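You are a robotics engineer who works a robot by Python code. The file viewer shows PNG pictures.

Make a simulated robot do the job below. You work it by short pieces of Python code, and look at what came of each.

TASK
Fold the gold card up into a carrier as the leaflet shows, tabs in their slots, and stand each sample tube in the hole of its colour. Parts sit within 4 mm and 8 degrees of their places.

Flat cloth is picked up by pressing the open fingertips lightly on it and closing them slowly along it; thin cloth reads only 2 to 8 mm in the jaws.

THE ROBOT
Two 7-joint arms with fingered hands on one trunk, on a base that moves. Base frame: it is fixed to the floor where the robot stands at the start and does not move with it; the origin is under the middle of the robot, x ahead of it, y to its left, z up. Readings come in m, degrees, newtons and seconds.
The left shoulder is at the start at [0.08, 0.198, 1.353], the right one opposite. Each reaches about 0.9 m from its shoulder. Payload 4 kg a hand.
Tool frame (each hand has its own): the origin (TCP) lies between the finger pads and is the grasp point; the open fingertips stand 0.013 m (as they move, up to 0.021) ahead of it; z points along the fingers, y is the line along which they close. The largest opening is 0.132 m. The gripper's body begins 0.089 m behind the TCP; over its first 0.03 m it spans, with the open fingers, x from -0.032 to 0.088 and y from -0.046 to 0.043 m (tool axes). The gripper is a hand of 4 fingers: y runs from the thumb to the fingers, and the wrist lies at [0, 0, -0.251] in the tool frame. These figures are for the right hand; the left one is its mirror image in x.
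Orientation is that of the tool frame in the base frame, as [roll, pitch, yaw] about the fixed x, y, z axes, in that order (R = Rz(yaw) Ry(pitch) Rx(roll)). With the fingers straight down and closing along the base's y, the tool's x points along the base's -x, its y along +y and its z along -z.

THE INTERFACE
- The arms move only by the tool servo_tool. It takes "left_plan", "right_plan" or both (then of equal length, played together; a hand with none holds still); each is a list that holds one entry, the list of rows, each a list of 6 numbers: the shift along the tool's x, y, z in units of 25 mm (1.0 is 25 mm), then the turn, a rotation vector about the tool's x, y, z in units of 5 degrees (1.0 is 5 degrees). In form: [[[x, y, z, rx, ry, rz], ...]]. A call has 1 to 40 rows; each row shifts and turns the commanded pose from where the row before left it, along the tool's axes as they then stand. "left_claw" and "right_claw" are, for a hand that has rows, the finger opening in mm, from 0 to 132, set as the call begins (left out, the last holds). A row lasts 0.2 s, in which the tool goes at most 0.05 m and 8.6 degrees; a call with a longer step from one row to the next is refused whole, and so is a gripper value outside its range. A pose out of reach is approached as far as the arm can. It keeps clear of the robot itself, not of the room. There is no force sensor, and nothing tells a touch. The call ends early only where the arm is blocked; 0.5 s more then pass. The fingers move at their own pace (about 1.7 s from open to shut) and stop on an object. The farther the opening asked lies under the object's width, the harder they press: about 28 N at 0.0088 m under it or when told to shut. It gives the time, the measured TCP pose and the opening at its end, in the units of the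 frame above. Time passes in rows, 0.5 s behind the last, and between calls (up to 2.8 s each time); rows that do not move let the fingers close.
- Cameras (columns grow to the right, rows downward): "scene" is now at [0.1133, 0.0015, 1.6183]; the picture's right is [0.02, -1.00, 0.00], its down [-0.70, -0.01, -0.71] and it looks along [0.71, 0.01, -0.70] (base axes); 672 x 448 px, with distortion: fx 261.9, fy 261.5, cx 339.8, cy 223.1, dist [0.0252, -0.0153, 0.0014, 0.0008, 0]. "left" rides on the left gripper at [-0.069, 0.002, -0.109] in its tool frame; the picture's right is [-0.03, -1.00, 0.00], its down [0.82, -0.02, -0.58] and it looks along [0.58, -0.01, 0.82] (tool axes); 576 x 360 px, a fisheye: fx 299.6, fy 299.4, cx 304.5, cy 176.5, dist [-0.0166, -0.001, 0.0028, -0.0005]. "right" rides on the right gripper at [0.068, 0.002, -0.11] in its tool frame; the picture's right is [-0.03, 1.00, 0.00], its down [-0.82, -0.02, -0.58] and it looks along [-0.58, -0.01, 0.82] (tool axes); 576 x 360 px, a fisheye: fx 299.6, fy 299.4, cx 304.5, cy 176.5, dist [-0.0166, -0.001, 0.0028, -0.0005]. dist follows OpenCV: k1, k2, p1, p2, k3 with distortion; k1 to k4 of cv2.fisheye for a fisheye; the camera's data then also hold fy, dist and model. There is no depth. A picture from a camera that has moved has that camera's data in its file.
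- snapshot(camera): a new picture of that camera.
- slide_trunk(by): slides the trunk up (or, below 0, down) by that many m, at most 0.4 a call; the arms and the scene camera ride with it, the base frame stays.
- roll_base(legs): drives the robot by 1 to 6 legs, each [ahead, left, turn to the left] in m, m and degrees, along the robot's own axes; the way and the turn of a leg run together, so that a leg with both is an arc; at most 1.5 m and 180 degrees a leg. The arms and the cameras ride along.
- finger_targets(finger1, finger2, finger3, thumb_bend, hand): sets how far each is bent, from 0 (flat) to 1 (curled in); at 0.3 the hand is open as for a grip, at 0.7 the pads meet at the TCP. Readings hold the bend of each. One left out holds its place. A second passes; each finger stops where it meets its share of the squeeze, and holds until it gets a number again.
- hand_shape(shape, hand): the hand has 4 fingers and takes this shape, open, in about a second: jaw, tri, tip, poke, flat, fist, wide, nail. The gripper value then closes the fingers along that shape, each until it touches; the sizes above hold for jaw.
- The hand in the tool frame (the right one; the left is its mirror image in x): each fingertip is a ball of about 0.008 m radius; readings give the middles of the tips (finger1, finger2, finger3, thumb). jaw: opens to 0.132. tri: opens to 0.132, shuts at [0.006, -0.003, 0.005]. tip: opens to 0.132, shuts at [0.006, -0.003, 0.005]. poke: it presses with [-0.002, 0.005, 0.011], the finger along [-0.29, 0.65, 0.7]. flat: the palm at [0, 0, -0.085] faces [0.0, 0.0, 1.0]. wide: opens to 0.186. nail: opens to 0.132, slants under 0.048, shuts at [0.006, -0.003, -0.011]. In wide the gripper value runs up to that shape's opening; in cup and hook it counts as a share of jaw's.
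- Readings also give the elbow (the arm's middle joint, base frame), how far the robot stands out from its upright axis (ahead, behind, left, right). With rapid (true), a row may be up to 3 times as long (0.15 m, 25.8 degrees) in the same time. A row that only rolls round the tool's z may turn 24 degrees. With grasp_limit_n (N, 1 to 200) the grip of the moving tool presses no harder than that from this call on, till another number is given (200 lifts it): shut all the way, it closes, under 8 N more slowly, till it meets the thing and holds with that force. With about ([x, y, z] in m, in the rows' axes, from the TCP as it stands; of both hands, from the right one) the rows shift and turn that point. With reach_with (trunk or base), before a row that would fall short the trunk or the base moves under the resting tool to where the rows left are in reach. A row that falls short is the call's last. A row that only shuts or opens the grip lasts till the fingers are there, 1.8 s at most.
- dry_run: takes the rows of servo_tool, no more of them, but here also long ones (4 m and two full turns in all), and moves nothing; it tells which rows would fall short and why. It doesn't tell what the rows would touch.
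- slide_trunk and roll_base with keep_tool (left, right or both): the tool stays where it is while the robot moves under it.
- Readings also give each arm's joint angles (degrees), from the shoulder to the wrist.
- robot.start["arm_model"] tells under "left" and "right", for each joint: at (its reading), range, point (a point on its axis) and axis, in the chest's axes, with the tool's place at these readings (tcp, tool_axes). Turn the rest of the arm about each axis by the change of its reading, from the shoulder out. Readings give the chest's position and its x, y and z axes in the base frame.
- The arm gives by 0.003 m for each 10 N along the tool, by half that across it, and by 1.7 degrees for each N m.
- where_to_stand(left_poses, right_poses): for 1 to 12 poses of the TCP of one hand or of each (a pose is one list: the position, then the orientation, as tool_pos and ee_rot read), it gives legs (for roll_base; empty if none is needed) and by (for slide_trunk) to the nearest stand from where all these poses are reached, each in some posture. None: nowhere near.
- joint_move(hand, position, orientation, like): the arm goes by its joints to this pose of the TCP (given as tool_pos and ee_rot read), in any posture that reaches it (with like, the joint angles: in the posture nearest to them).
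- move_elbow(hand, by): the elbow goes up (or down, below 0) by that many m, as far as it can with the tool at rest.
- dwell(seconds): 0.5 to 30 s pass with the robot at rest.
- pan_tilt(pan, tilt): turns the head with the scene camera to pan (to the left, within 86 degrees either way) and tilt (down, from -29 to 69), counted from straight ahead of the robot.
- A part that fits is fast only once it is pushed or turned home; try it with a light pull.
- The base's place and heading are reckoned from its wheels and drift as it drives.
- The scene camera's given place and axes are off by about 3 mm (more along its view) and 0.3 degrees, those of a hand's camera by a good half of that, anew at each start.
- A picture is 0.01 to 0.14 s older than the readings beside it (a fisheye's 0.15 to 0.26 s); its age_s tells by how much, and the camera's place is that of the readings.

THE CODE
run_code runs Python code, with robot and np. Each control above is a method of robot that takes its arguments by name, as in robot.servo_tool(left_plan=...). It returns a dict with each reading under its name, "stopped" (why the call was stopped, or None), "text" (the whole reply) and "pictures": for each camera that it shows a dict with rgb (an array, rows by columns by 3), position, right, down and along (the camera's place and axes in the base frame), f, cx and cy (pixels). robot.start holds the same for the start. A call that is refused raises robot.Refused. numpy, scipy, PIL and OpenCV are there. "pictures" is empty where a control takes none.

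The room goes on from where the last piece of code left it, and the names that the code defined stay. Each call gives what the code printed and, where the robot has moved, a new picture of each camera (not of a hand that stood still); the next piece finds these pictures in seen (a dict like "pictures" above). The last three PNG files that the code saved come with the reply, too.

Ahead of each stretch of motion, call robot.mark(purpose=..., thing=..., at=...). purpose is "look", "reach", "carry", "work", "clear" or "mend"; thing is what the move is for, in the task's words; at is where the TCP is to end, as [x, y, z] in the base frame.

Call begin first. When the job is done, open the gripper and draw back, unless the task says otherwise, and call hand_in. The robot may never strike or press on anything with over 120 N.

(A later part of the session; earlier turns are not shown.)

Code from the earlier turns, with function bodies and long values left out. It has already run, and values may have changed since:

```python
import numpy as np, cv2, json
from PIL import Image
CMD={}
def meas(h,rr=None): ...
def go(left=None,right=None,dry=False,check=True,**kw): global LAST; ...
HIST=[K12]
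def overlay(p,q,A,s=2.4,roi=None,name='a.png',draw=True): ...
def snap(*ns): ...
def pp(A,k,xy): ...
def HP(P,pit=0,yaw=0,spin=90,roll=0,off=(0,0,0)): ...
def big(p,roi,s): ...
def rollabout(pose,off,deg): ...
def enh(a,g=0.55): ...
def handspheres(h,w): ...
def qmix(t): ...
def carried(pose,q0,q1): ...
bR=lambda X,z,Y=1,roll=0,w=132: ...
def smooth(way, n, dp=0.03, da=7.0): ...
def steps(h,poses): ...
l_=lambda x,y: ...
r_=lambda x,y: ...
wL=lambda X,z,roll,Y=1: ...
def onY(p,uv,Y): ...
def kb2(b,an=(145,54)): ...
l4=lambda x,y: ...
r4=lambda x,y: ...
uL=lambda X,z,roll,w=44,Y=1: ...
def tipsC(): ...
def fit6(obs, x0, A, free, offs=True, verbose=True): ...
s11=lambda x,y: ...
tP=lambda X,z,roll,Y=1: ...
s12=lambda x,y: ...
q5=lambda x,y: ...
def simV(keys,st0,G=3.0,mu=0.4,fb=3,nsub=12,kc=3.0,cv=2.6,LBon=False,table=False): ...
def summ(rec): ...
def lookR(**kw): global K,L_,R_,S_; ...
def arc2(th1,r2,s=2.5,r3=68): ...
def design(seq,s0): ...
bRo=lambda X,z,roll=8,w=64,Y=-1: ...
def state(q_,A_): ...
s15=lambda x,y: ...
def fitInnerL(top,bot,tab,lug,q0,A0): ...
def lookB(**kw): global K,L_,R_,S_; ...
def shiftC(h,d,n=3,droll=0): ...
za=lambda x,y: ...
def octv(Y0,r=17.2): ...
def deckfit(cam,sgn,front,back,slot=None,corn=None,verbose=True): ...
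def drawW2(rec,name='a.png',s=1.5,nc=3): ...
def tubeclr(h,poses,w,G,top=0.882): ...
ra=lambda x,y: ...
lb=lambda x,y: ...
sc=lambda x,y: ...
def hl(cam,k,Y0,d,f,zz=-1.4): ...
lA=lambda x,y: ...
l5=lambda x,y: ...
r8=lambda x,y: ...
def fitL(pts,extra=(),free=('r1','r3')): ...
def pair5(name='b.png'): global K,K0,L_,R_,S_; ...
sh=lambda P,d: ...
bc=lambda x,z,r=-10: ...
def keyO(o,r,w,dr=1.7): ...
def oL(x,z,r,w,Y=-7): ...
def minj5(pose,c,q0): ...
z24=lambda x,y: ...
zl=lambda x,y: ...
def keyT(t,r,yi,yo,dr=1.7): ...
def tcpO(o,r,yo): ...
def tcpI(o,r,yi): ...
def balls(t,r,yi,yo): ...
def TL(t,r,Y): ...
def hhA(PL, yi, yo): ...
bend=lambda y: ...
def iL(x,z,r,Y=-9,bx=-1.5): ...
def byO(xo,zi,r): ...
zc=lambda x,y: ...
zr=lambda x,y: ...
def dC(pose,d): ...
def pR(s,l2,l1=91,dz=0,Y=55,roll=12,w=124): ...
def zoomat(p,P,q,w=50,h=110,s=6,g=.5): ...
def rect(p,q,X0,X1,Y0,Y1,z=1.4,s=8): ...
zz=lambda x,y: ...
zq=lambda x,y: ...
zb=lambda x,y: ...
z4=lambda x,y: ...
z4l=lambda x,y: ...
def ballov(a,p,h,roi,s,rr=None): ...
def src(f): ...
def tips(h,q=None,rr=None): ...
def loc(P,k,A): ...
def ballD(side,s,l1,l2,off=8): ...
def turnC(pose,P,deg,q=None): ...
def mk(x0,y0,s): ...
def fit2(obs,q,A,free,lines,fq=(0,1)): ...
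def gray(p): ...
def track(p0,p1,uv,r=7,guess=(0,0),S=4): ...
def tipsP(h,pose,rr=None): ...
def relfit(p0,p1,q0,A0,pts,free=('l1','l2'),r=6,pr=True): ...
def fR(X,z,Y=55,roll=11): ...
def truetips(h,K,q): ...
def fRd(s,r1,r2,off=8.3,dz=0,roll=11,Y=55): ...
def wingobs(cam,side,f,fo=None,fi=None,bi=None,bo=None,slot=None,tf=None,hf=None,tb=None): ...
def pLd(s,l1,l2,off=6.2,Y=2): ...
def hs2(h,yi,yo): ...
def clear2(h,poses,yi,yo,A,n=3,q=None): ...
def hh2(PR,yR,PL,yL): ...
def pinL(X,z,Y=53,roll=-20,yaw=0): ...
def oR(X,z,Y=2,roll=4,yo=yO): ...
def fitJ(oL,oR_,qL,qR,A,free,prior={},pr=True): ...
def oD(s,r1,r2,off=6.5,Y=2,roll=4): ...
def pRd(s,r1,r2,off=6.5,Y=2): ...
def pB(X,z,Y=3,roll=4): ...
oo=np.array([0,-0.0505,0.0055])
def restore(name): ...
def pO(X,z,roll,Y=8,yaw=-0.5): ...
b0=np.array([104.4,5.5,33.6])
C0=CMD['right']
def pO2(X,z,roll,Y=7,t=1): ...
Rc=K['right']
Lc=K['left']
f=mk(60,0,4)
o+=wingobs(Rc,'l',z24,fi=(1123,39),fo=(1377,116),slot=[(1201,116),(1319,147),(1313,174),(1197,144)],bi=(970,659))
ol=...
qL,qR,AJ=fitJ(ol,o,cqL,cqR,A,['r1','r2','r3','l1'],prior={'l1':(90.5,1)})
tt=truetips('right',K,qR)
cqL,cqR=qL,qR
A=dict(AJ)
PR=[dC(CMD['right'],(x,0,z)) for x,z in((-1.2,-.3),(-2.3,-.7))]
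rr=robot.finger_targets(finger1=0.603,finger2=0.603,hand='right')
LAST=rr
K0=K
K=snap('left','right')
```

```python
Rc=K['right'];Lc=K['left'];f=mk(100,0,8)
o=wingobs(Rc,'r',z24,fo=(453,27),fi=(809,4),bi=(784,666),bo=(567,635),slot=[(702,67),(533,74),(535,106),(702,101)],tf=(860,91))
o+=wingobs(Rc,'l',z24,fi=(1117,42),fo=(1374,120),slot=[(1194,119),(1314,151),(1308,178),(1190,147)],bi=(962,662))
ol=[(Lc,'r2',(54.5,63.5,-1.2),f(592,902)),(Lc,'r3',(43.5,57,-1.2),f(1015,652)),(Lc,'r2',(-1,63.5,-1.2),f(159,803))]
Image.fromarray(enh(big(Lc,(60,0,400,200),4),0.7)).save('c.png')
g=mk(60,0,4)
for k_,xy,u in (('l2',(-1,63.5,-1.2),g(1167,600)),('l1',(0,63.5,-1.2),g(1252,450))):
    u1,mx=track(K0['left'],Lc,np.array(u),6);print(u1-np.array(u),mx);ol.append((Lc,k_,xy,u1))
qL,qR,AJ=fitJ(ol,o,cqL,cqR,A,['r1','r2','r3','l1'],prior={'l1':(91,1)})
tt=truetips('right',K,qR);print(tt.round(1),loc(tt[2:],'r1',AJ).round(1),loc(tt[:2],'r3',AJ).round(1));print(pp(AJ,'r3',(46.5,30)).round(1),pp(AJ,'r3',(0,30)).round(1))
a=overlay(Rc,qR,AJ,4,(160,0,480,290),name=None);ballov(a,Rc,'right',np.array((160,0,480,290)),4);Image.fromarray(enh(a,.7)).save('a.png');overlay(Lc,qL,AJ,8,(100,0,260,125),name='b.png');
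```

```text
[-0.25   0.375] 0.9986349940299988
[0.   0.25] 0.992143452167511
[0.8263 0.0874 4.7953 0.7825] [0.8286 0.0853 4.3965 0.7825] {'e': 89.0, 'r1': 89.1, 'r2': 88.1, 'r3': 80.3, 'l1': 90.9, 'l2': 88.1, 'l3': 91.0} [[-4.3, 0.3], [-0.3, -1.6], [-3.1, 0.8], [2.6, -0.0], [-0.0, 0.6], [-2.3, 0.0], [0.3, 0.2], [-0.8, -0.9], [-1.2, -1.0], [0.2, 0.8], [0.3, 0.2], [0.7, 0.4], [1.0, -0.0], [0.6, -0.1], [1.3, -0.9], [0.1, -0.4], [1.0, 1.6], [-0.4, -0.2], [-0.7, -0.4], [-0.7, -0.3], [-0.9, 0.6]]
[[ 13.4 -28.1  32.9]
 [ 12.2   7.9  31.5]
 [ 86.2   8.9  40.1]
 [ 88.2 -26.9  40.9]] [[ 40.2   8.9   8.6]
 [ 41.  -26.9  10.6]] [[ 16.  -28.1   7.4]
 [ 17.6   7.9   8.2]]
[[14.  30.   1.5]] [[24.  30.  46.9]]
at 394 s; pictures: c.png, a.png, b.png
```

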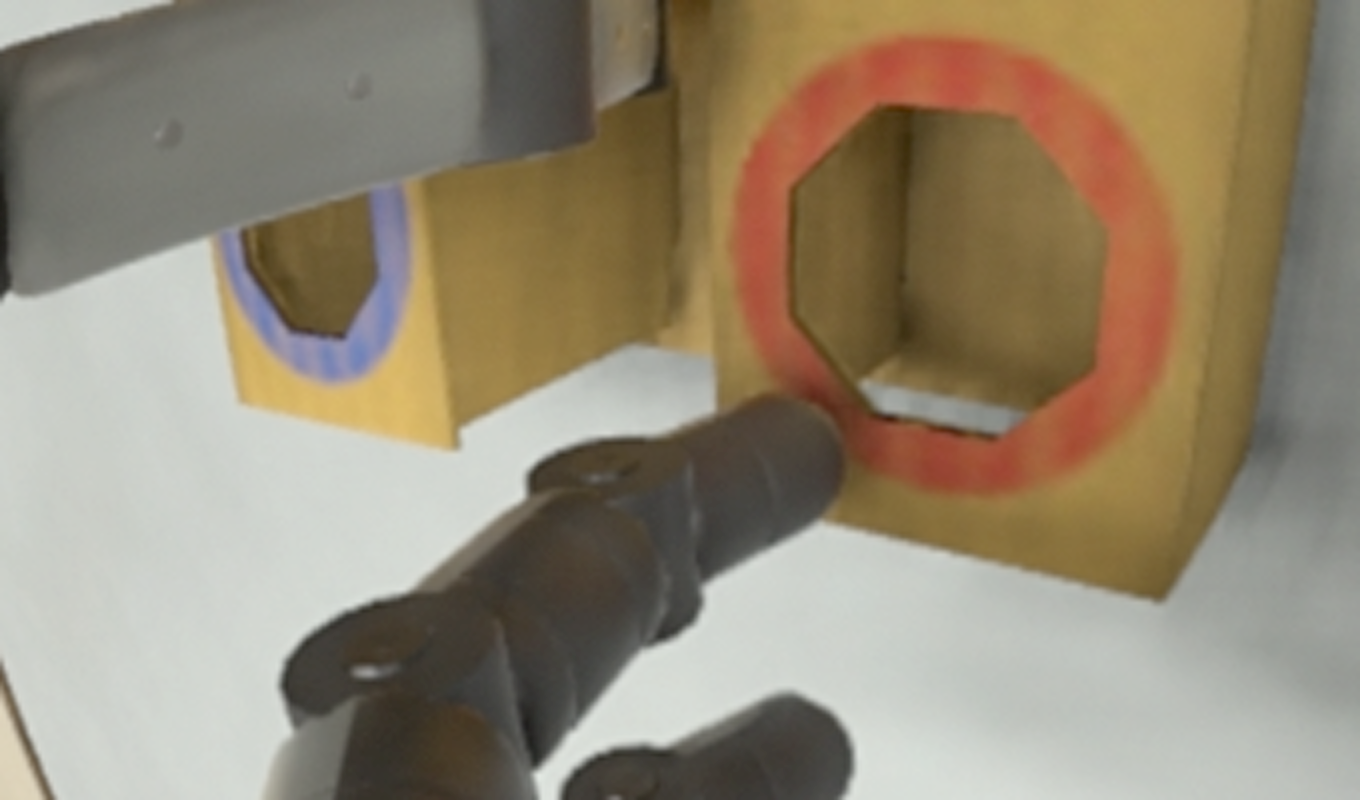

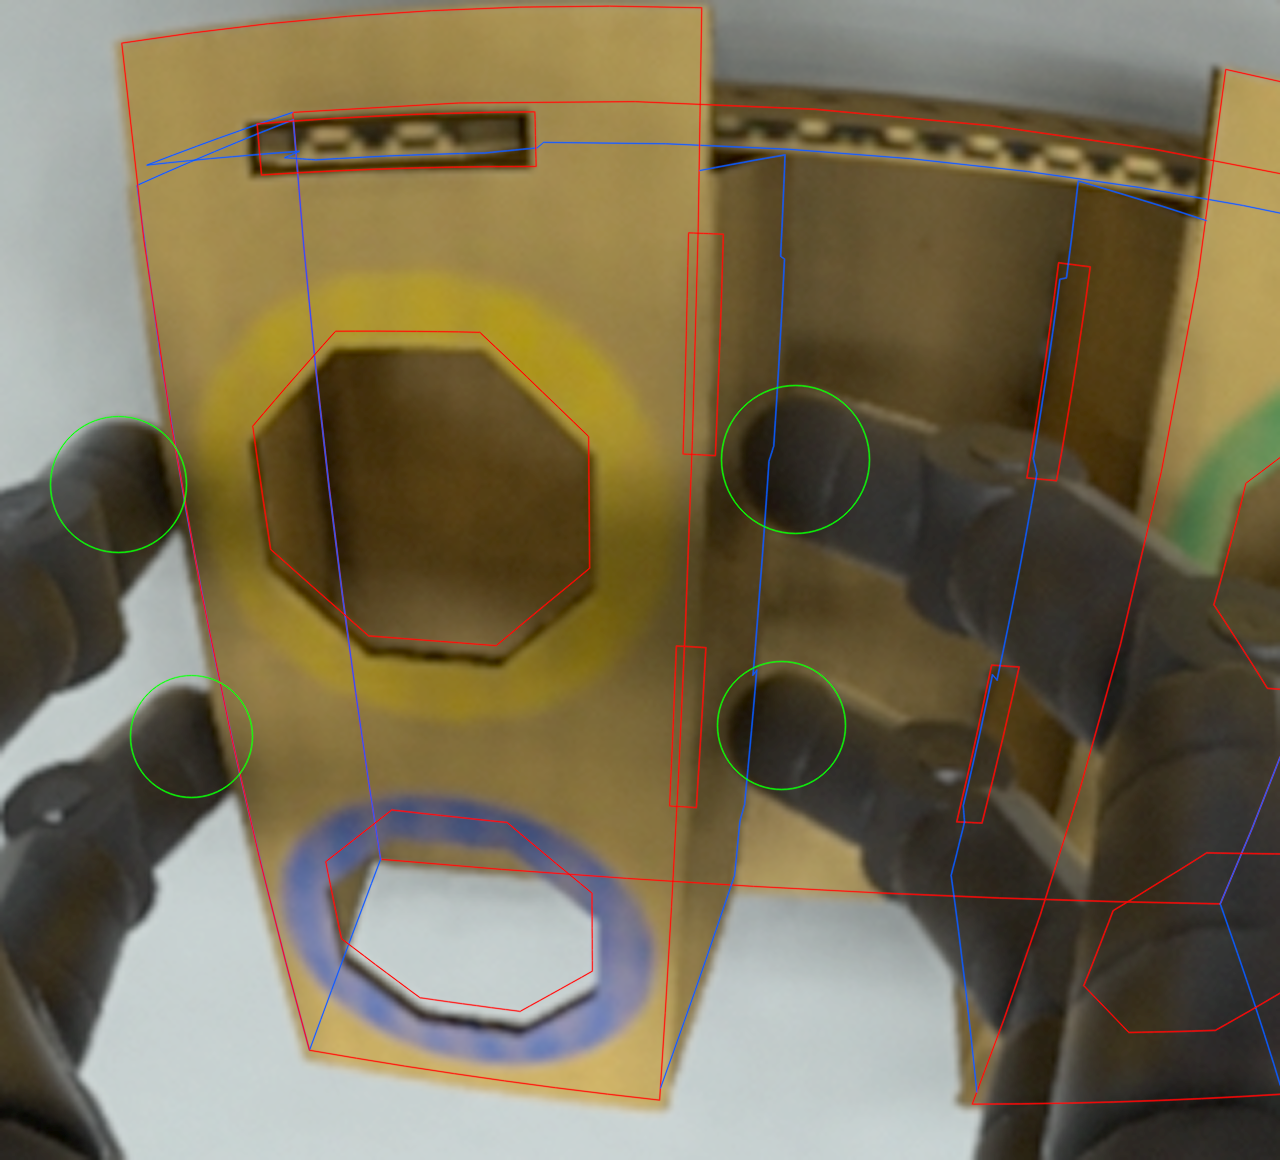

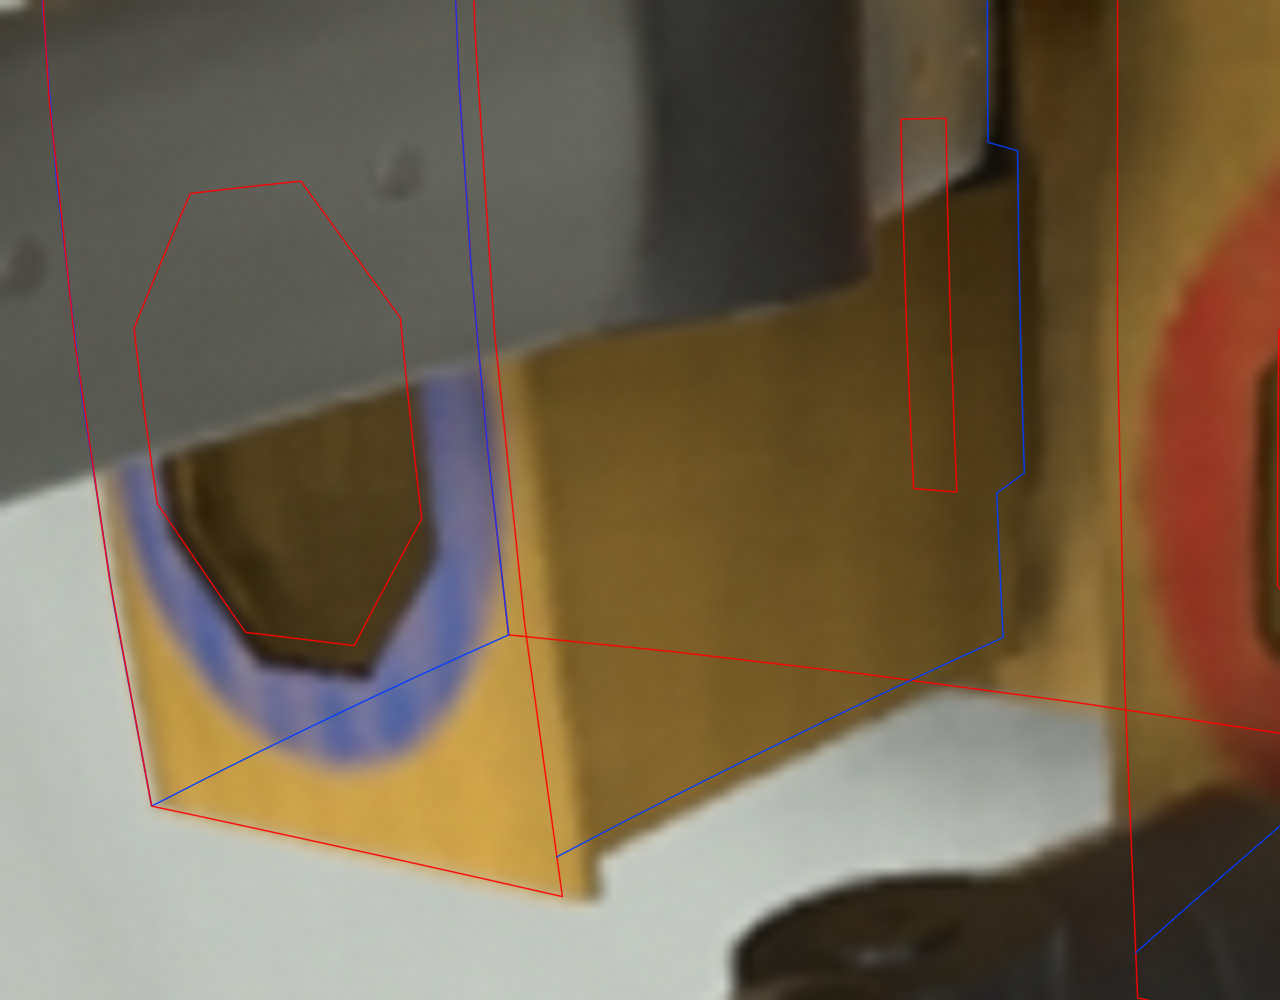

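```python
cqL,cqR=qL,qR;A=dict(AJ);cq=cqR
rr=robot.finger_targets(finger1=0.617,finger2=0.619,hand='right');LAST=rr;print(rr['right_bend'],np.array(LAST['right_fingertips'])*1000)
K0=K;K=snap('left','right')
print(truetips('right',K,cqR).round(1),LAST['left_bend'])
Image.fromarray(np.hstack([enh(big(k['right'],(280,0,420,290),4),0.6) for k in(K0,K)])).save('a.png');Image.fromarray(np.hstack([enh(big(k['left'],(160,0,260,125),7),0.6) for k in(K0,K)])).save('b.png')
```

```text
[0.61, 0.61, 0.43, 0.46] [[ 18.1  24.2   4.4]
 [-17.7  24.1   4.9]
 [-18.  -52.3   7. ]
 [ 17.8 -50.9   4.8]]
[[ 13.9 -28.2  32.1]
 [ 13.6   7.6  31.6]
 [ 89.7   9.   38.6]
 [ 88.5 -26.8  40.6]] [0.6, 0.61, 0.33, 0.35]
at 395 s; pictures: scene, a.png, b.png
```

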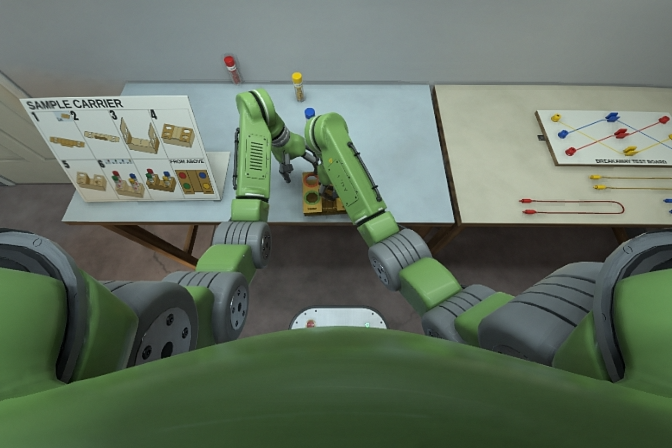

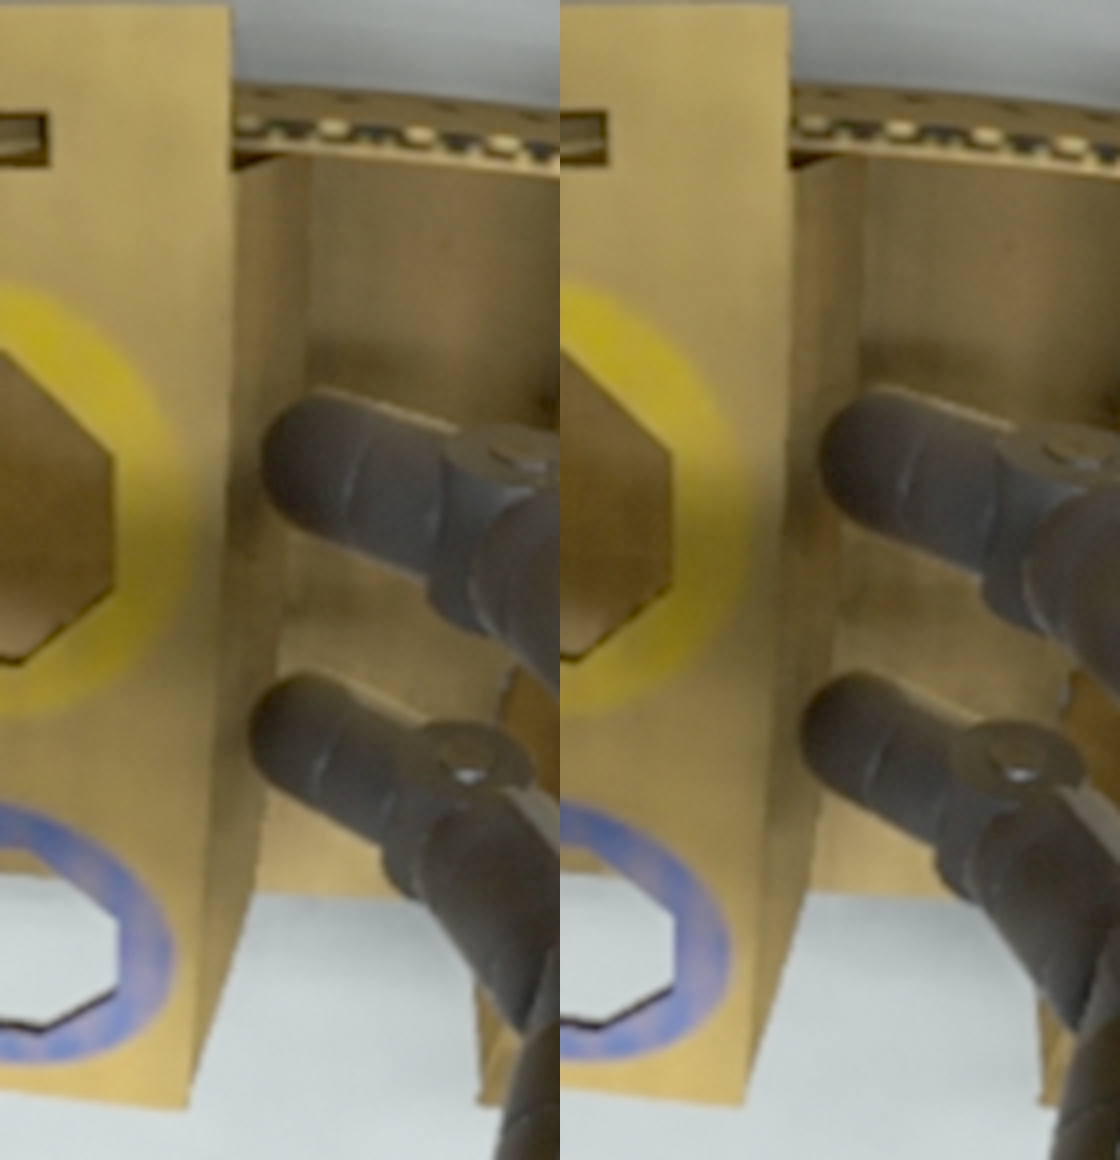

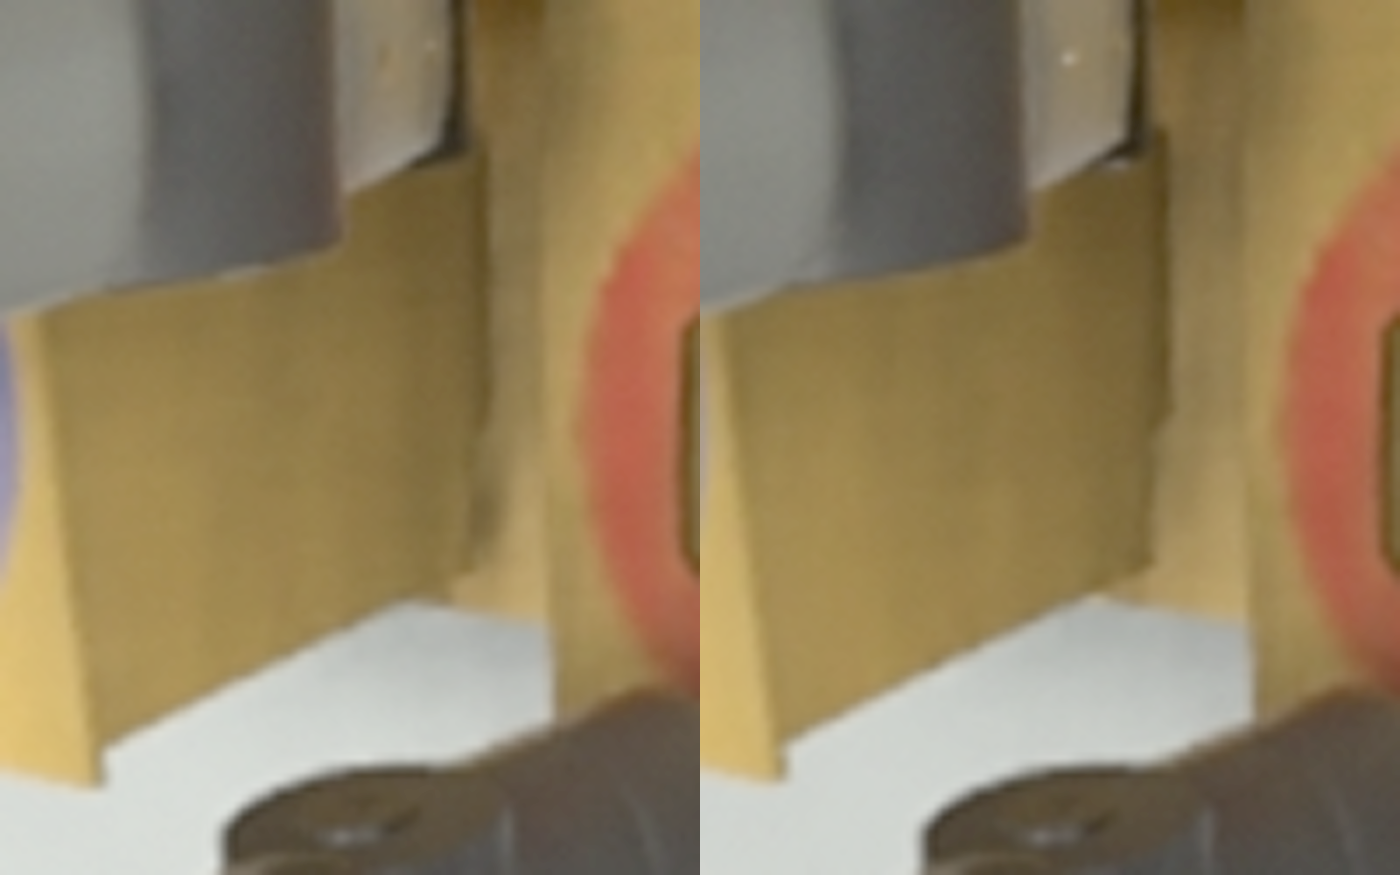

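```python
PR=[dC(CMD['right'],(x,0,z)) for x,z in((-.5,-2.5),(-1.1,-7),(-1.5,-11))]
clear2('right',PR,27,51,dict(A,r1=90.5,r2=86.5,r3=81),6);hh2(PR,(24,51),[meas('left')],(23.5,68))
rr=robot.finger_targets(finger1=0.585,finger2=0.585,hand='right');LAST=rr;print(rr['right_bend'],np.array(LAST['right_fingertips'])*1000)
go(right=PR);print(np.array(LAST['right_fingertips'])*1000)
K0=snap('left','right')
rr=robot.finger_targets(finger1=0.618,finger2=0.618,hand='right');LAST=rr;print(rr['right_bend'],np.array(LAST['right_fingertips'])*1000)
K=snap('left','right')
print(truetips('right',K,cqR).round(1),LAST['left_bend'])
Image.fromarray(np.hstack([enh(big(k['right'],(200,0,420,310),3),0.6) for k in(K0,K)])).save('a.png');Image.fromarray(np.hstack([enh(big(k['left'],(160,0,260,125),7),0.6) for k in(K0,K)])).save('b.png')
```

```text
0 f1.0/r3 -0.3, f2.0/r3 0.2, f3.1/r1 0.9, f3.1/r2 1.0, th.1/r2 1.3, th.1/r1 1.4
1 f1.0/r3 -0.7, f3.2/r1 -0.4, f3.2/r2 -0.3, f2.0/r3 -0.2, th.2/r2 0.0, th.2/r1 0.1
2 f3.3/r1 -1.2, f3.3/r2 -1.1, f1.0/r3 -1.1, th.3/r2 -0.8, th.3/r1 -0.7, f2.0/r3 -0.6
0:palm/f1.8 30 | 1:palm/f1.8 29 | 2:palm/f1.8 28
[0.58, 0.58, 0.45, 0.45] [[ 17.9  28.5   4.6]
 [-18.2  26.7   5.8]
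 [-18.2 -48.5   7.9]
 [ 18.7 -51.9   6.2]]
t 397.8 stopped None
  left pos [ 1.2236 -0.455   0.8365] err mm [-1.6  2.2  8.8] deg [-0.8 -1.  -0. ] w 0.08 q [-1.1, 17.8, 20.2, 71.3, 152.2, 134.0, 54.3]
  right pos [ 1.2783 -0.5669  0.8116] err mm [0.4 1.  0.6] deg [0.2 0.5 0.2] w 0.0645 q [-28.7, 8.0, 37.3, 60.3, 120.9, 138.3, 59.2]
NOTE ["right joints allow a turn about the tool's z of: [120.0, -250.0]"]
[[ 18.1  26.6   4.2]
 [-18.1  26.4   5. ]
 [-18.1 -52.7   4.8]
 [ 18.8 -52.6   5.7]]
[0.63, 0.6, 0.44, 0.48] [[ 17.8  19.1   5.2]
 [-18.   23.9   4.6]
 [-18.7 -49.2   4.8]
 [ 17.3 -50.3   3.7]]
[[ 18.8 -27.3  18.7]
 [ 13.5   8.4  18.7]
 [ 86.   10.1  27.2]
 [ 87.5 -25.9  28.4]] [0.6, 0.61, 0.33, 0.35]
at 399 s; pictures: scene, right, a.png, b.png
```

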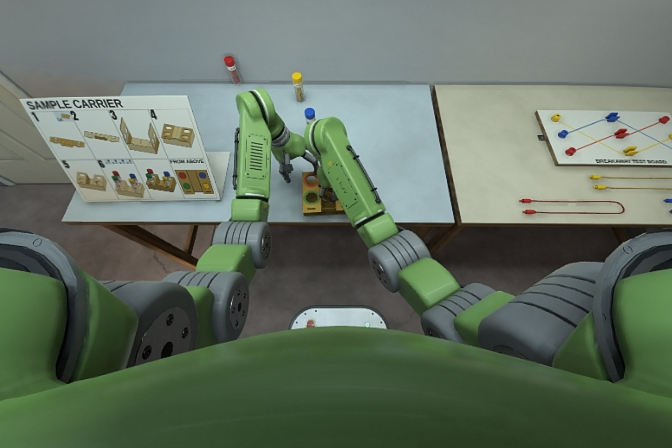

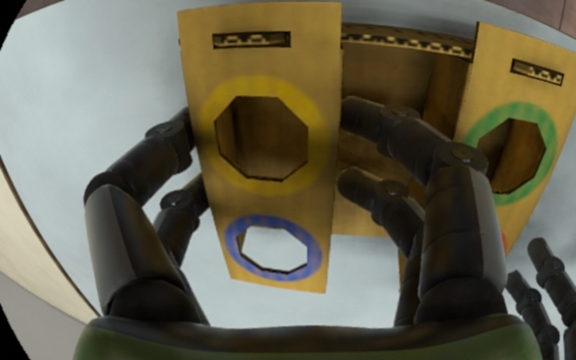

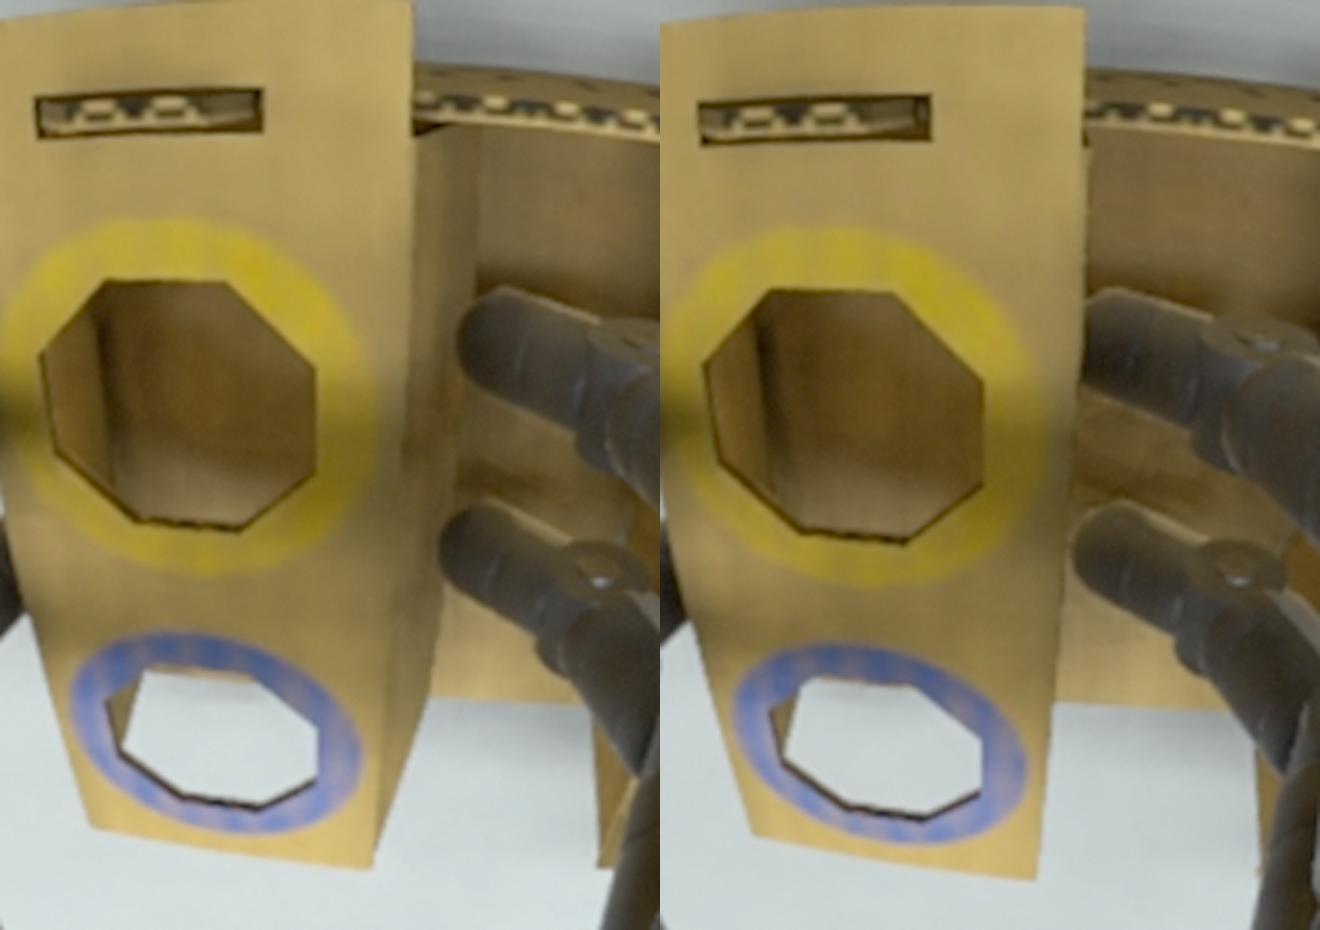

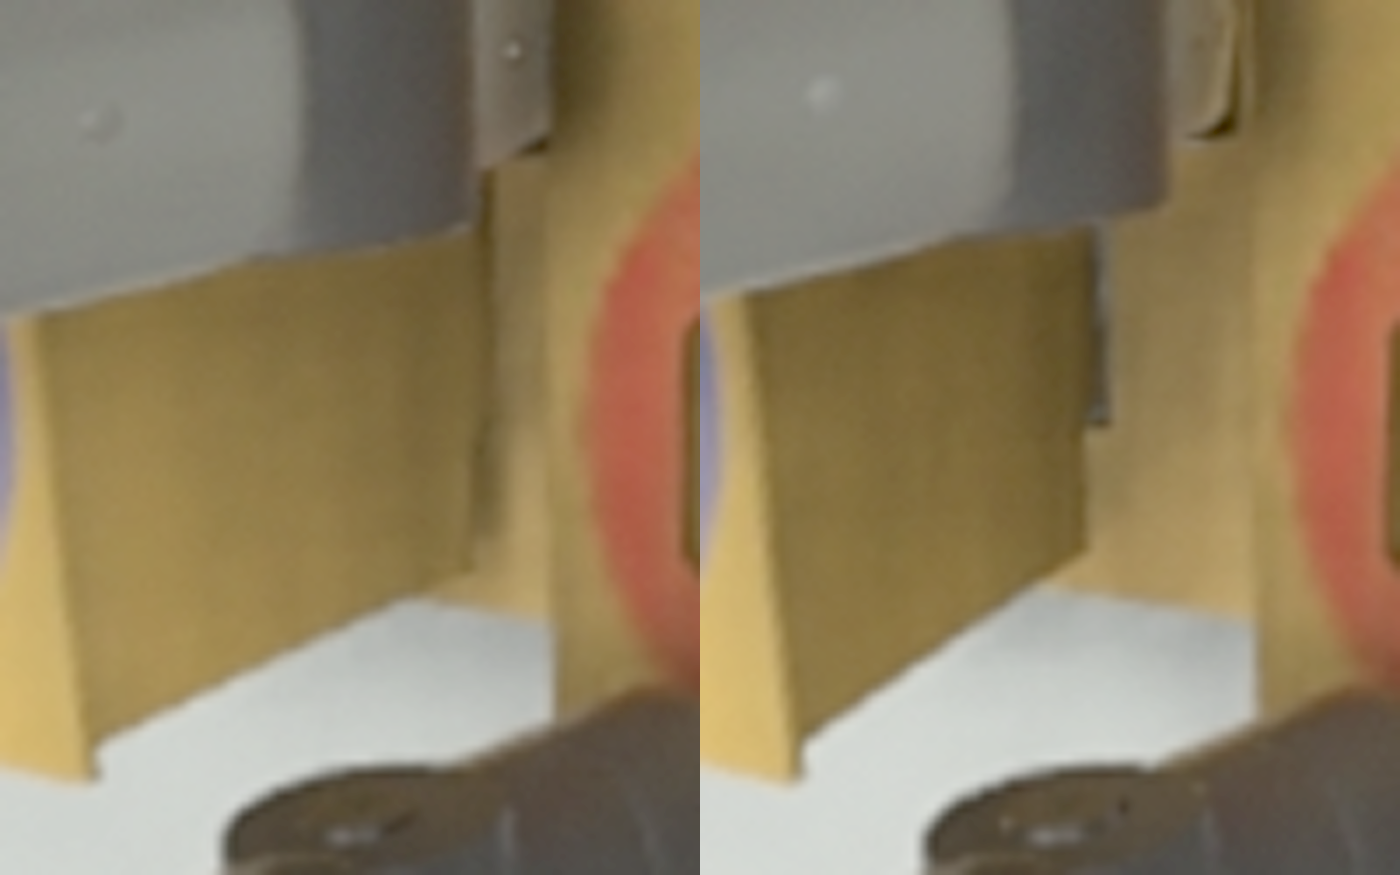

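```python
PR=[dC(CMD['right'],(x,0,z)) for x,z in((0,-1.2),(0,-2.8),(0,-4.5))]
go(right=PR);print(LAST['right_bend'],np.array(LAST['right_fingertips'])*1000)
K0=K;K=snap('left','right')
print(truetips('right',K,cqR).round(1),LAST['left_bend'])
Image.fromarray(np.hstack([enh(big(k['right'],(170,0,390,310),3),0.6) for k in(K0,K)])).save('a.png');Image.fromarray(np.hstack([enh(big(k['left'],(160,0,260,125),7),0.6) for k in(K0,K)])).save('b.png')
```

```text
t 399.7 stopped None
  left pos [ 1.2236 -0.455   0.8366] err mm [-1.6  2.2  8.9] deg [-0.7 -1.  -0. ] w 0.0799 q [-1.1, 17.9, 20.2, 71.3, 152.2, 133.9, 54.3]
  right pos [ 1.2796 -0.5675  0.8078] err mm [1.7 0.4 1.3] deg [-0.   0.  -0.1] w 0.0546 q [-28.8, 8.1, 36.6, 60.3, 121.1, 137.7, 59.9]
NOTE ["right joints allow a turn about the tool's z of: [120.0, -250.0]"]
[0.63, 0.6, 0.45, 0.48] [[ 17.8  19.1   5.2]
 [-18.   23.9   4.6]
 [-18.7 -49.2   4.8]
 [ 17.3 -50.3   3.7]]
[[ 19.1 -28.   17. ]
 [ 13.9   7.7  17. ]
 [ 86.4   9.2  25.7]
 [ 87.8 -26.7  26.9]] [0.6, 0.61, 0.33, 0.35]
at 400 s; pictures: scene, a.png, b.png
```

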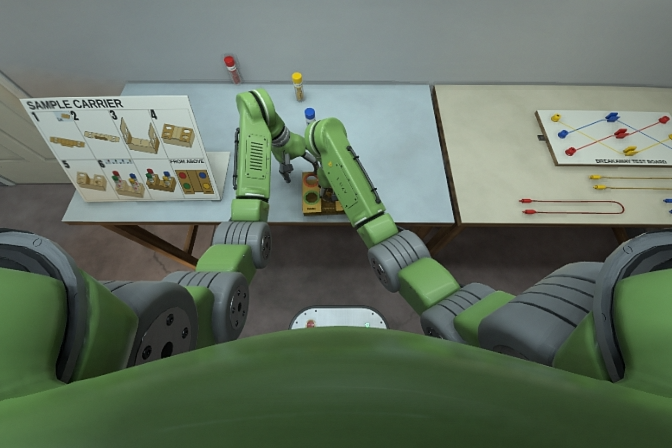

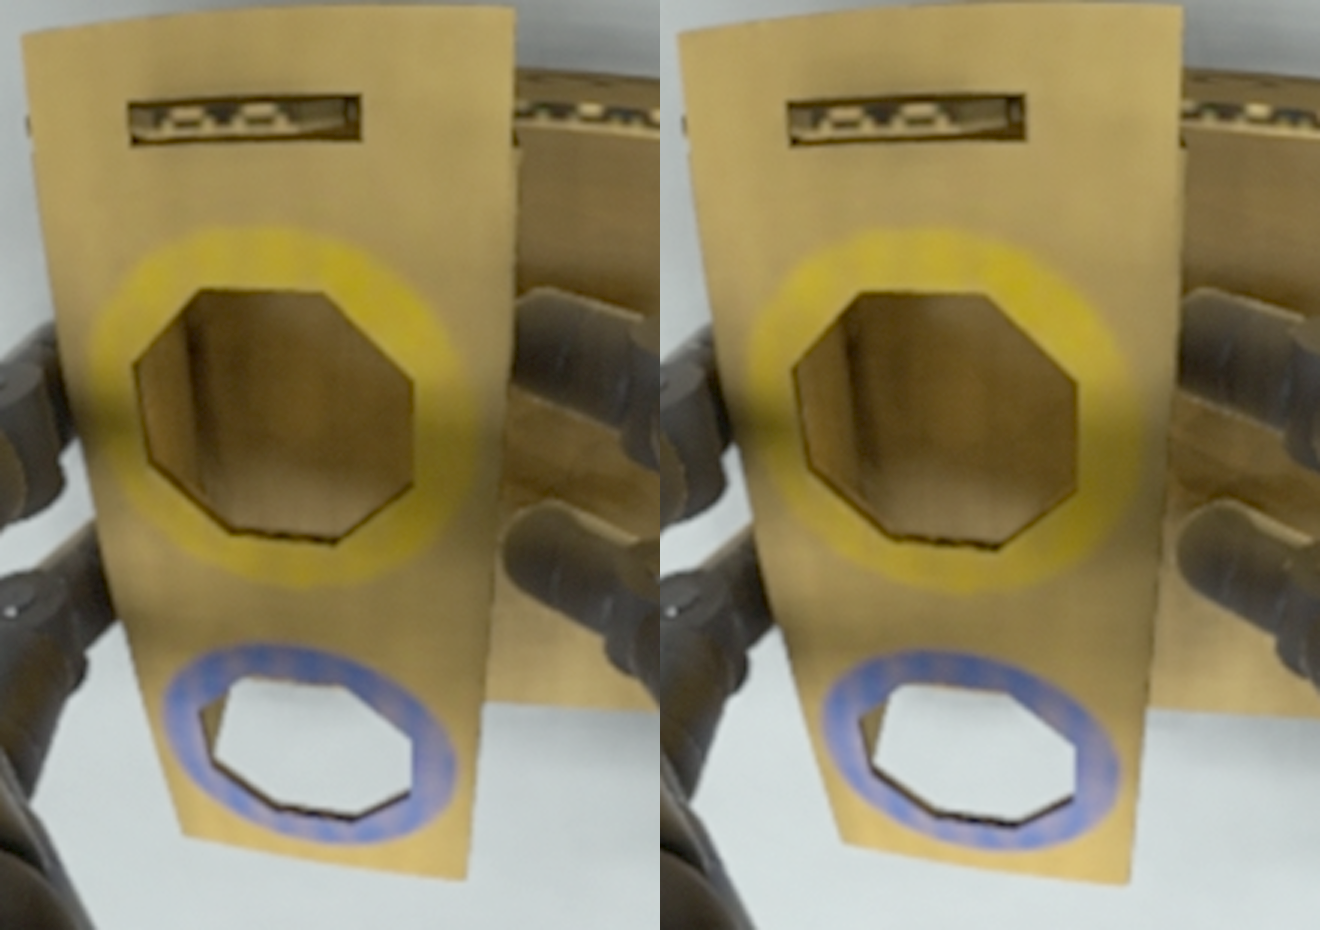

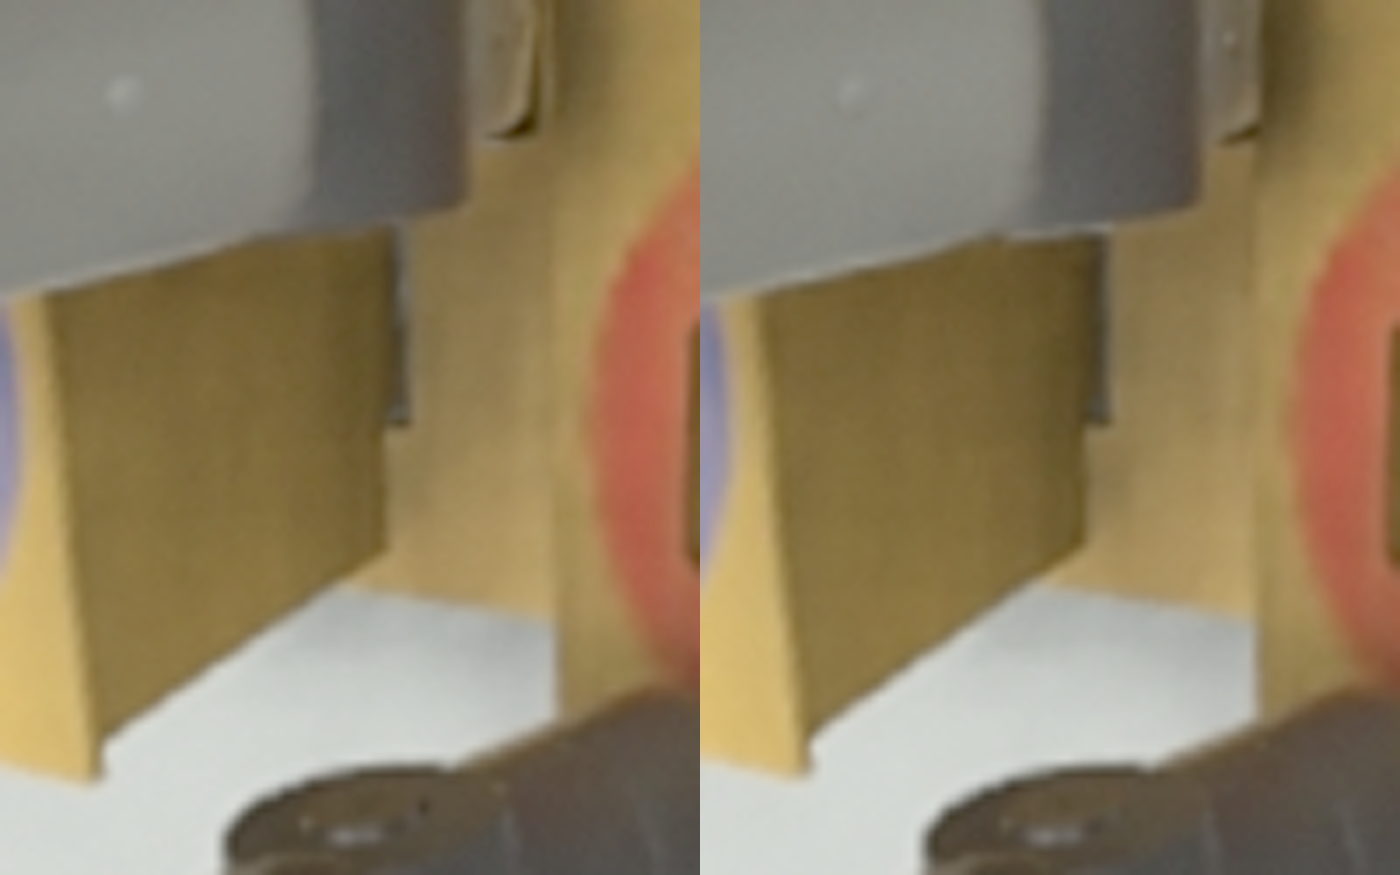

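```python
HL=[k['left'] for k in HIST[-6:] if 'left' in k]
ref=HL[1];f=mk(100,0,8)
P_={'in':f(592,902),'out':f(159,803),'ring':f(345,765),'redring':f(1145,480),'ldeck':mk(60,0,4)(1166,600)}
for p in HL:
    o_={}
    for n,u in P_.items():
        u1,mx=track(ref,p,np.array(u),5);o_[n]=u1
    print({n:(v-np.array(P_[n])).round(2).tolist() for n,v in o_.items()},'width',(o_['in']-o_['out']).round(2))
Image.fromarray(np.vstack([enh(big(p,(110,40,250,125),8),0.6) for p in(HL[1],HL[-1])])).save('a.png')
```

```text
{'in': [-5.38, 1.62], 'out': [-1.5, 0.62], 'ring': [-3.88, 1.0], 'redring': [-0.12, -0.75], 'ldeck': [0.25, -0.38]} width [50.25 13.38]
{'in': [0.0, 0.0], 'out': [0.0, 0.0], 'ring': [0.0, 0.0], 'redring': [0.0, 0.0], 'ldeck': [0.0, 0.0]} width [54.12 12.38]
{'in': [-2.62, -0.88], 'out': [-1.75, -0.75], 'ring': [-2.12, -0.75], 'redring': [0.0, 0.0], 'ldeck': [-0.12, 0.38]} width [53.25 12.25]
{'in': [-0.88, -0.62], 'out': [-0.5, -1.25], 'ring': [-0.62, -0.88], 'redring': [0.38, 0.12], 'ldeck': [-0.12, 0.75]} width [53.75 13.  ]
{'in': [-0.12, -0.62], 'out': [0.12, -1.62], 'ring': [0.0, -1.12], 'redring': [1.12, -1.75], 'ldeck': [0.38, 1.12]} width [53.88 13.38]
{'in': [1.0, -1.5], 'out': [0.12, -2.25], 'ring': [0.75, -1.88], 'redring': [1.38, -2.0], 'ldeck': [0.25, 1.5]} width [55.   13.12]
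at 400 s; pictures: a.png
```

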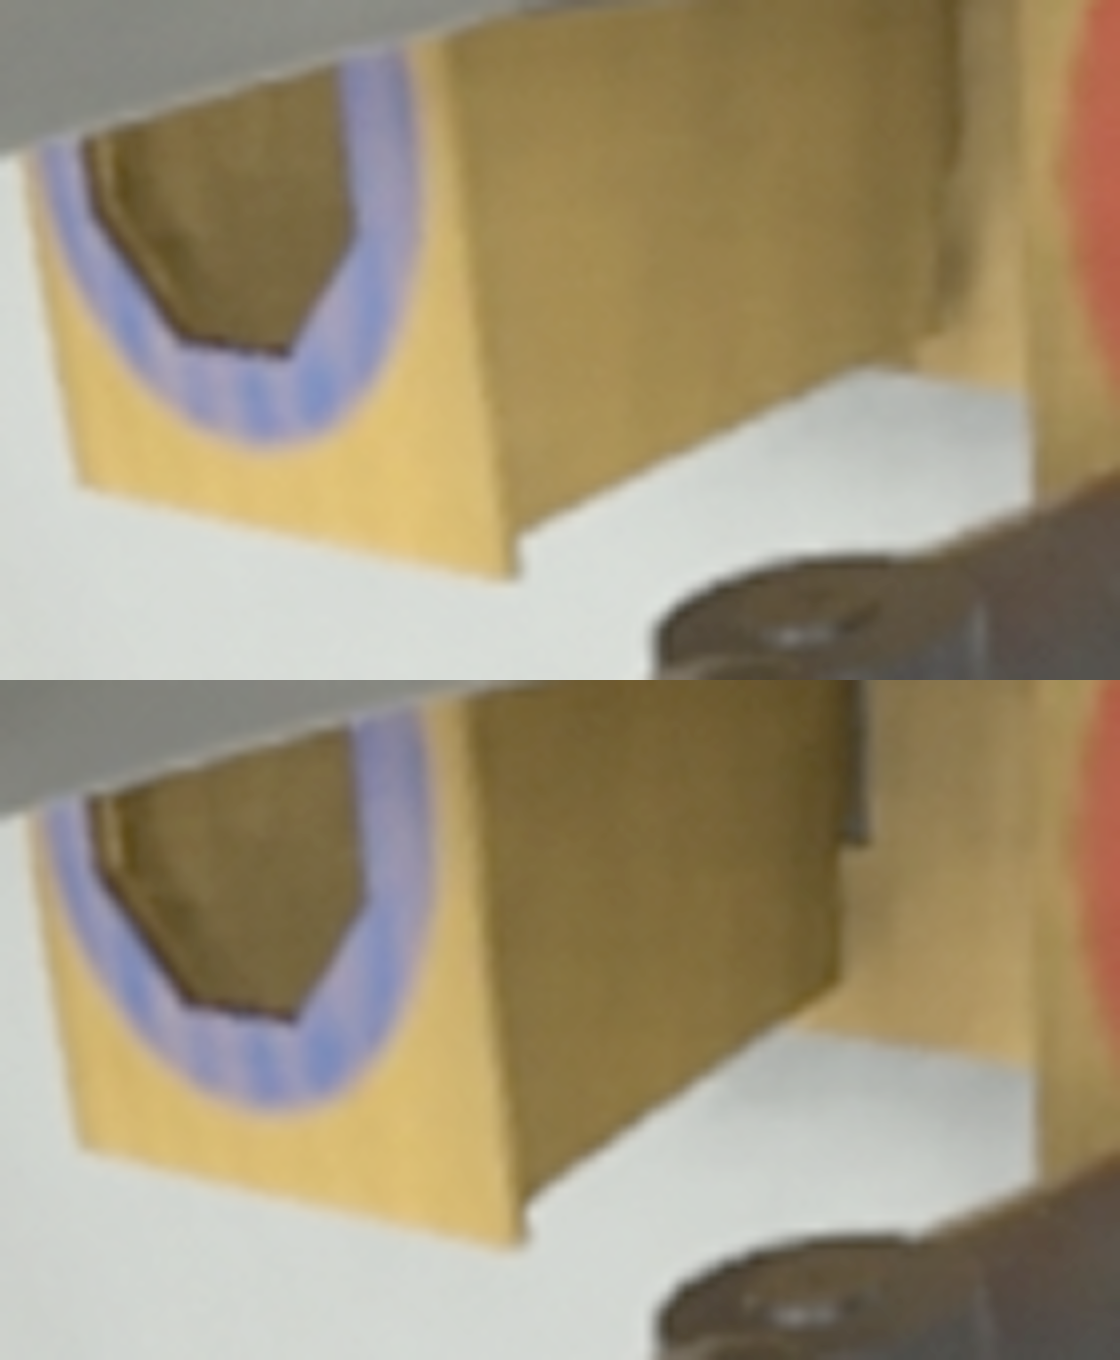

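```python
cq=cqR;A.update(r1=90,r2=88.5,r3=91,l1=91,l2=88)
P0=CMD['right']
nomR={'right_fingertips':[[0.018,0.027,0.005],[-0.018,0.027,0.005],[-0.018,-0.066,0.005],[0.018,-0.066,0.005]]}
print(tipsP('right',P0,nomR).round(1),tipsP('right',P0).round(1))
def iR(X,z,roll,Y=7): return HP([X,Y,z],0,-.3,90,roll,off=(-0.018,0.027,0.005))
ps=[iR(8,16,-6),iR(6,24,-3),iR(5,37,0),iR(6,50,3),iR(12,60,6),iR(23,63,9,4),iR(30,59,11,2),iR(31,54,11,2),iR(31,51,11,2),iR(31,49,11,2)]
steps('right',ps);clear2('right',[P0]+ps,27,66,A,4);hh2(ps,(27,66),[meas('left')],(23.5,68));go(right=ps,dry=True);
```

```text
[[  9.2 -30.   15.7]
 [  8.8   6.   15.8]
 [101.1   7.1  27.1]
 [101.5 -28.9  27.1]] [[ 17.1 -29.7  16.5]
 [ 11.8   6.   16.5]
 [ 84.4   7.6  25.2]
 [ 85.8 -28.3  26.5]]
right mm [1, 7, 12, 12, 11, 12, 9, 5, 3, 2] deg [1.4, 3.0, 3.0, 3.0, 3.0, 3.0, 2.0, 0.0, 0.0, 0.0]
0 f2.6/l2 2.7, f2.6/l3 2.7, f1.6/l3 3.1, f1.6/l2 3.2
1 f1.6/l3 2.5, f1.6/l2 2.5, f2.6/l3 2.7, f2.6/l2 2.8
2 f1.5/l3 5.6, f1.5/l2 5.6, f2.5/l3 5.8, f2.5/l2 5.8
3 f2.0/r3 9.3, f1.0/r3 9.5, th.2/r2 9.8, th.2/r1 9.8
4 f2.0/r3 8.9, f2.0/r2 8.9, f1.0/r3 9.0, f1.0/r2 9.0
5 f2.0/r2 9.3, f2.0/r3 9.3, f1.0/r3 9.4, f1.0/r2 9.4
6 f1.0/r3 8.3, f2.0/r2 8.4, f2.0/r3 8.4, f1.0/r2 8.4
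7 f1.0/r2 4.5, f2.0/r2 4.5, f1.0/r3 5.8, f2.0/r3 5.9
8 f1.0/r2 -0.4, f2.0/r2 -0.4, f1.0/r3 2.2, f2.0/r3 2.3
9 f1.0/r2 -3.4, f2.0/r2 -3.3, f1.0/r3 0.3, f2.0/r3 0.4
10 f1.0/r2 -5.3, f2.0/r2 -5.2, f1.0/r3 -0.7, f2.0/r3 -0.6
0:palm/f1.8 26 | 1:palm/f1.8 30 | 2:f2.8/f1.5 31 | 3:f2.8/f1.7 32 | 4:f2.8/f1.8 36 | 5:f2.8/f1.8 47 | 6:f2.8/f1.8 54 | 7:f2.8/f1.7 55 | 8:f2.8/f1.7 55 | 9:f2.8/f1.7 55
every row is in reach
right fingertips at the last pose, as now bent (base frame): [[1.272, -0.588, 0.83], [1.282, -0.554, 0.831], [1.349, -0.581, 0.816], [1.335, -0.615, 0.817]]
at 400 s; pictures: scene
```

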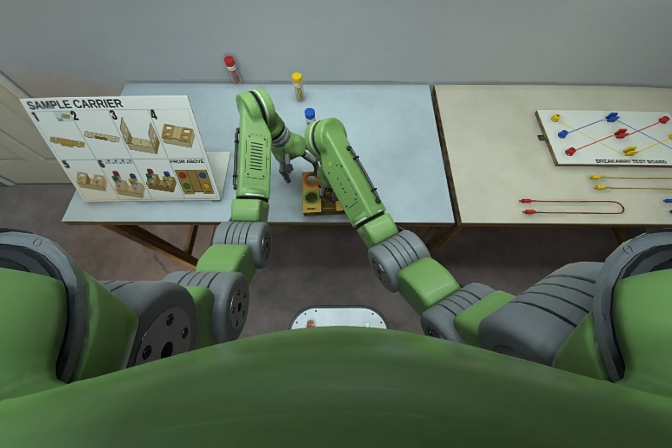

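```python
robot.mark(purpose='clear',thing='right inner wall',at=ps[4][0].tolist())
rr=robot.finger_targets(finger1=0.585,finger2=0.585,finger3=0.35,thumb_bend=0.35,hand='right');LAST=rr;print(rr['right_bend'],np.array(LAST['right_fingertips'])*1000)
K0=K;K=snap('left','right')
def rw(p):
    o_={n:track(ref,p,np.array(u),5)[0] for n,u in P_.items()};print({n:(v-np.array(P_[n])).round(2).tolist() for n,v in o_.items()},'width',(o_['in']-o_['out']).round(2))
rw(K['left'])
Image.fromarray(np.hstack([enh(big(k['right'],(170,0,390,310),3),0.6) for k in(K0,K)])).save('a.png');Image.fromarray(np.hstack([enh(big(k['left'],(160,0,260,125),7),0.6) for k in(K0,K)])).save('b.png')
```

```text
[0.58, 0.56, 0.35, 0.38] [[ 17.4  26.6   5. ]
 [-18.1  31.1   6. ]
 [-18.4 -65.7   5.9]
 [ 17.3 -74.3   1.8]]
{'in': [-0.25, 6.75], 'out': [2.25, 5.75], 'ring': [5.25, 1.38], 'redring': [0.25, 8.0], 'ldeck': [-0.75, 7.75]} width [51.62 13.38]
at 401 s; pictures: scene, right, a.png, b.png
```

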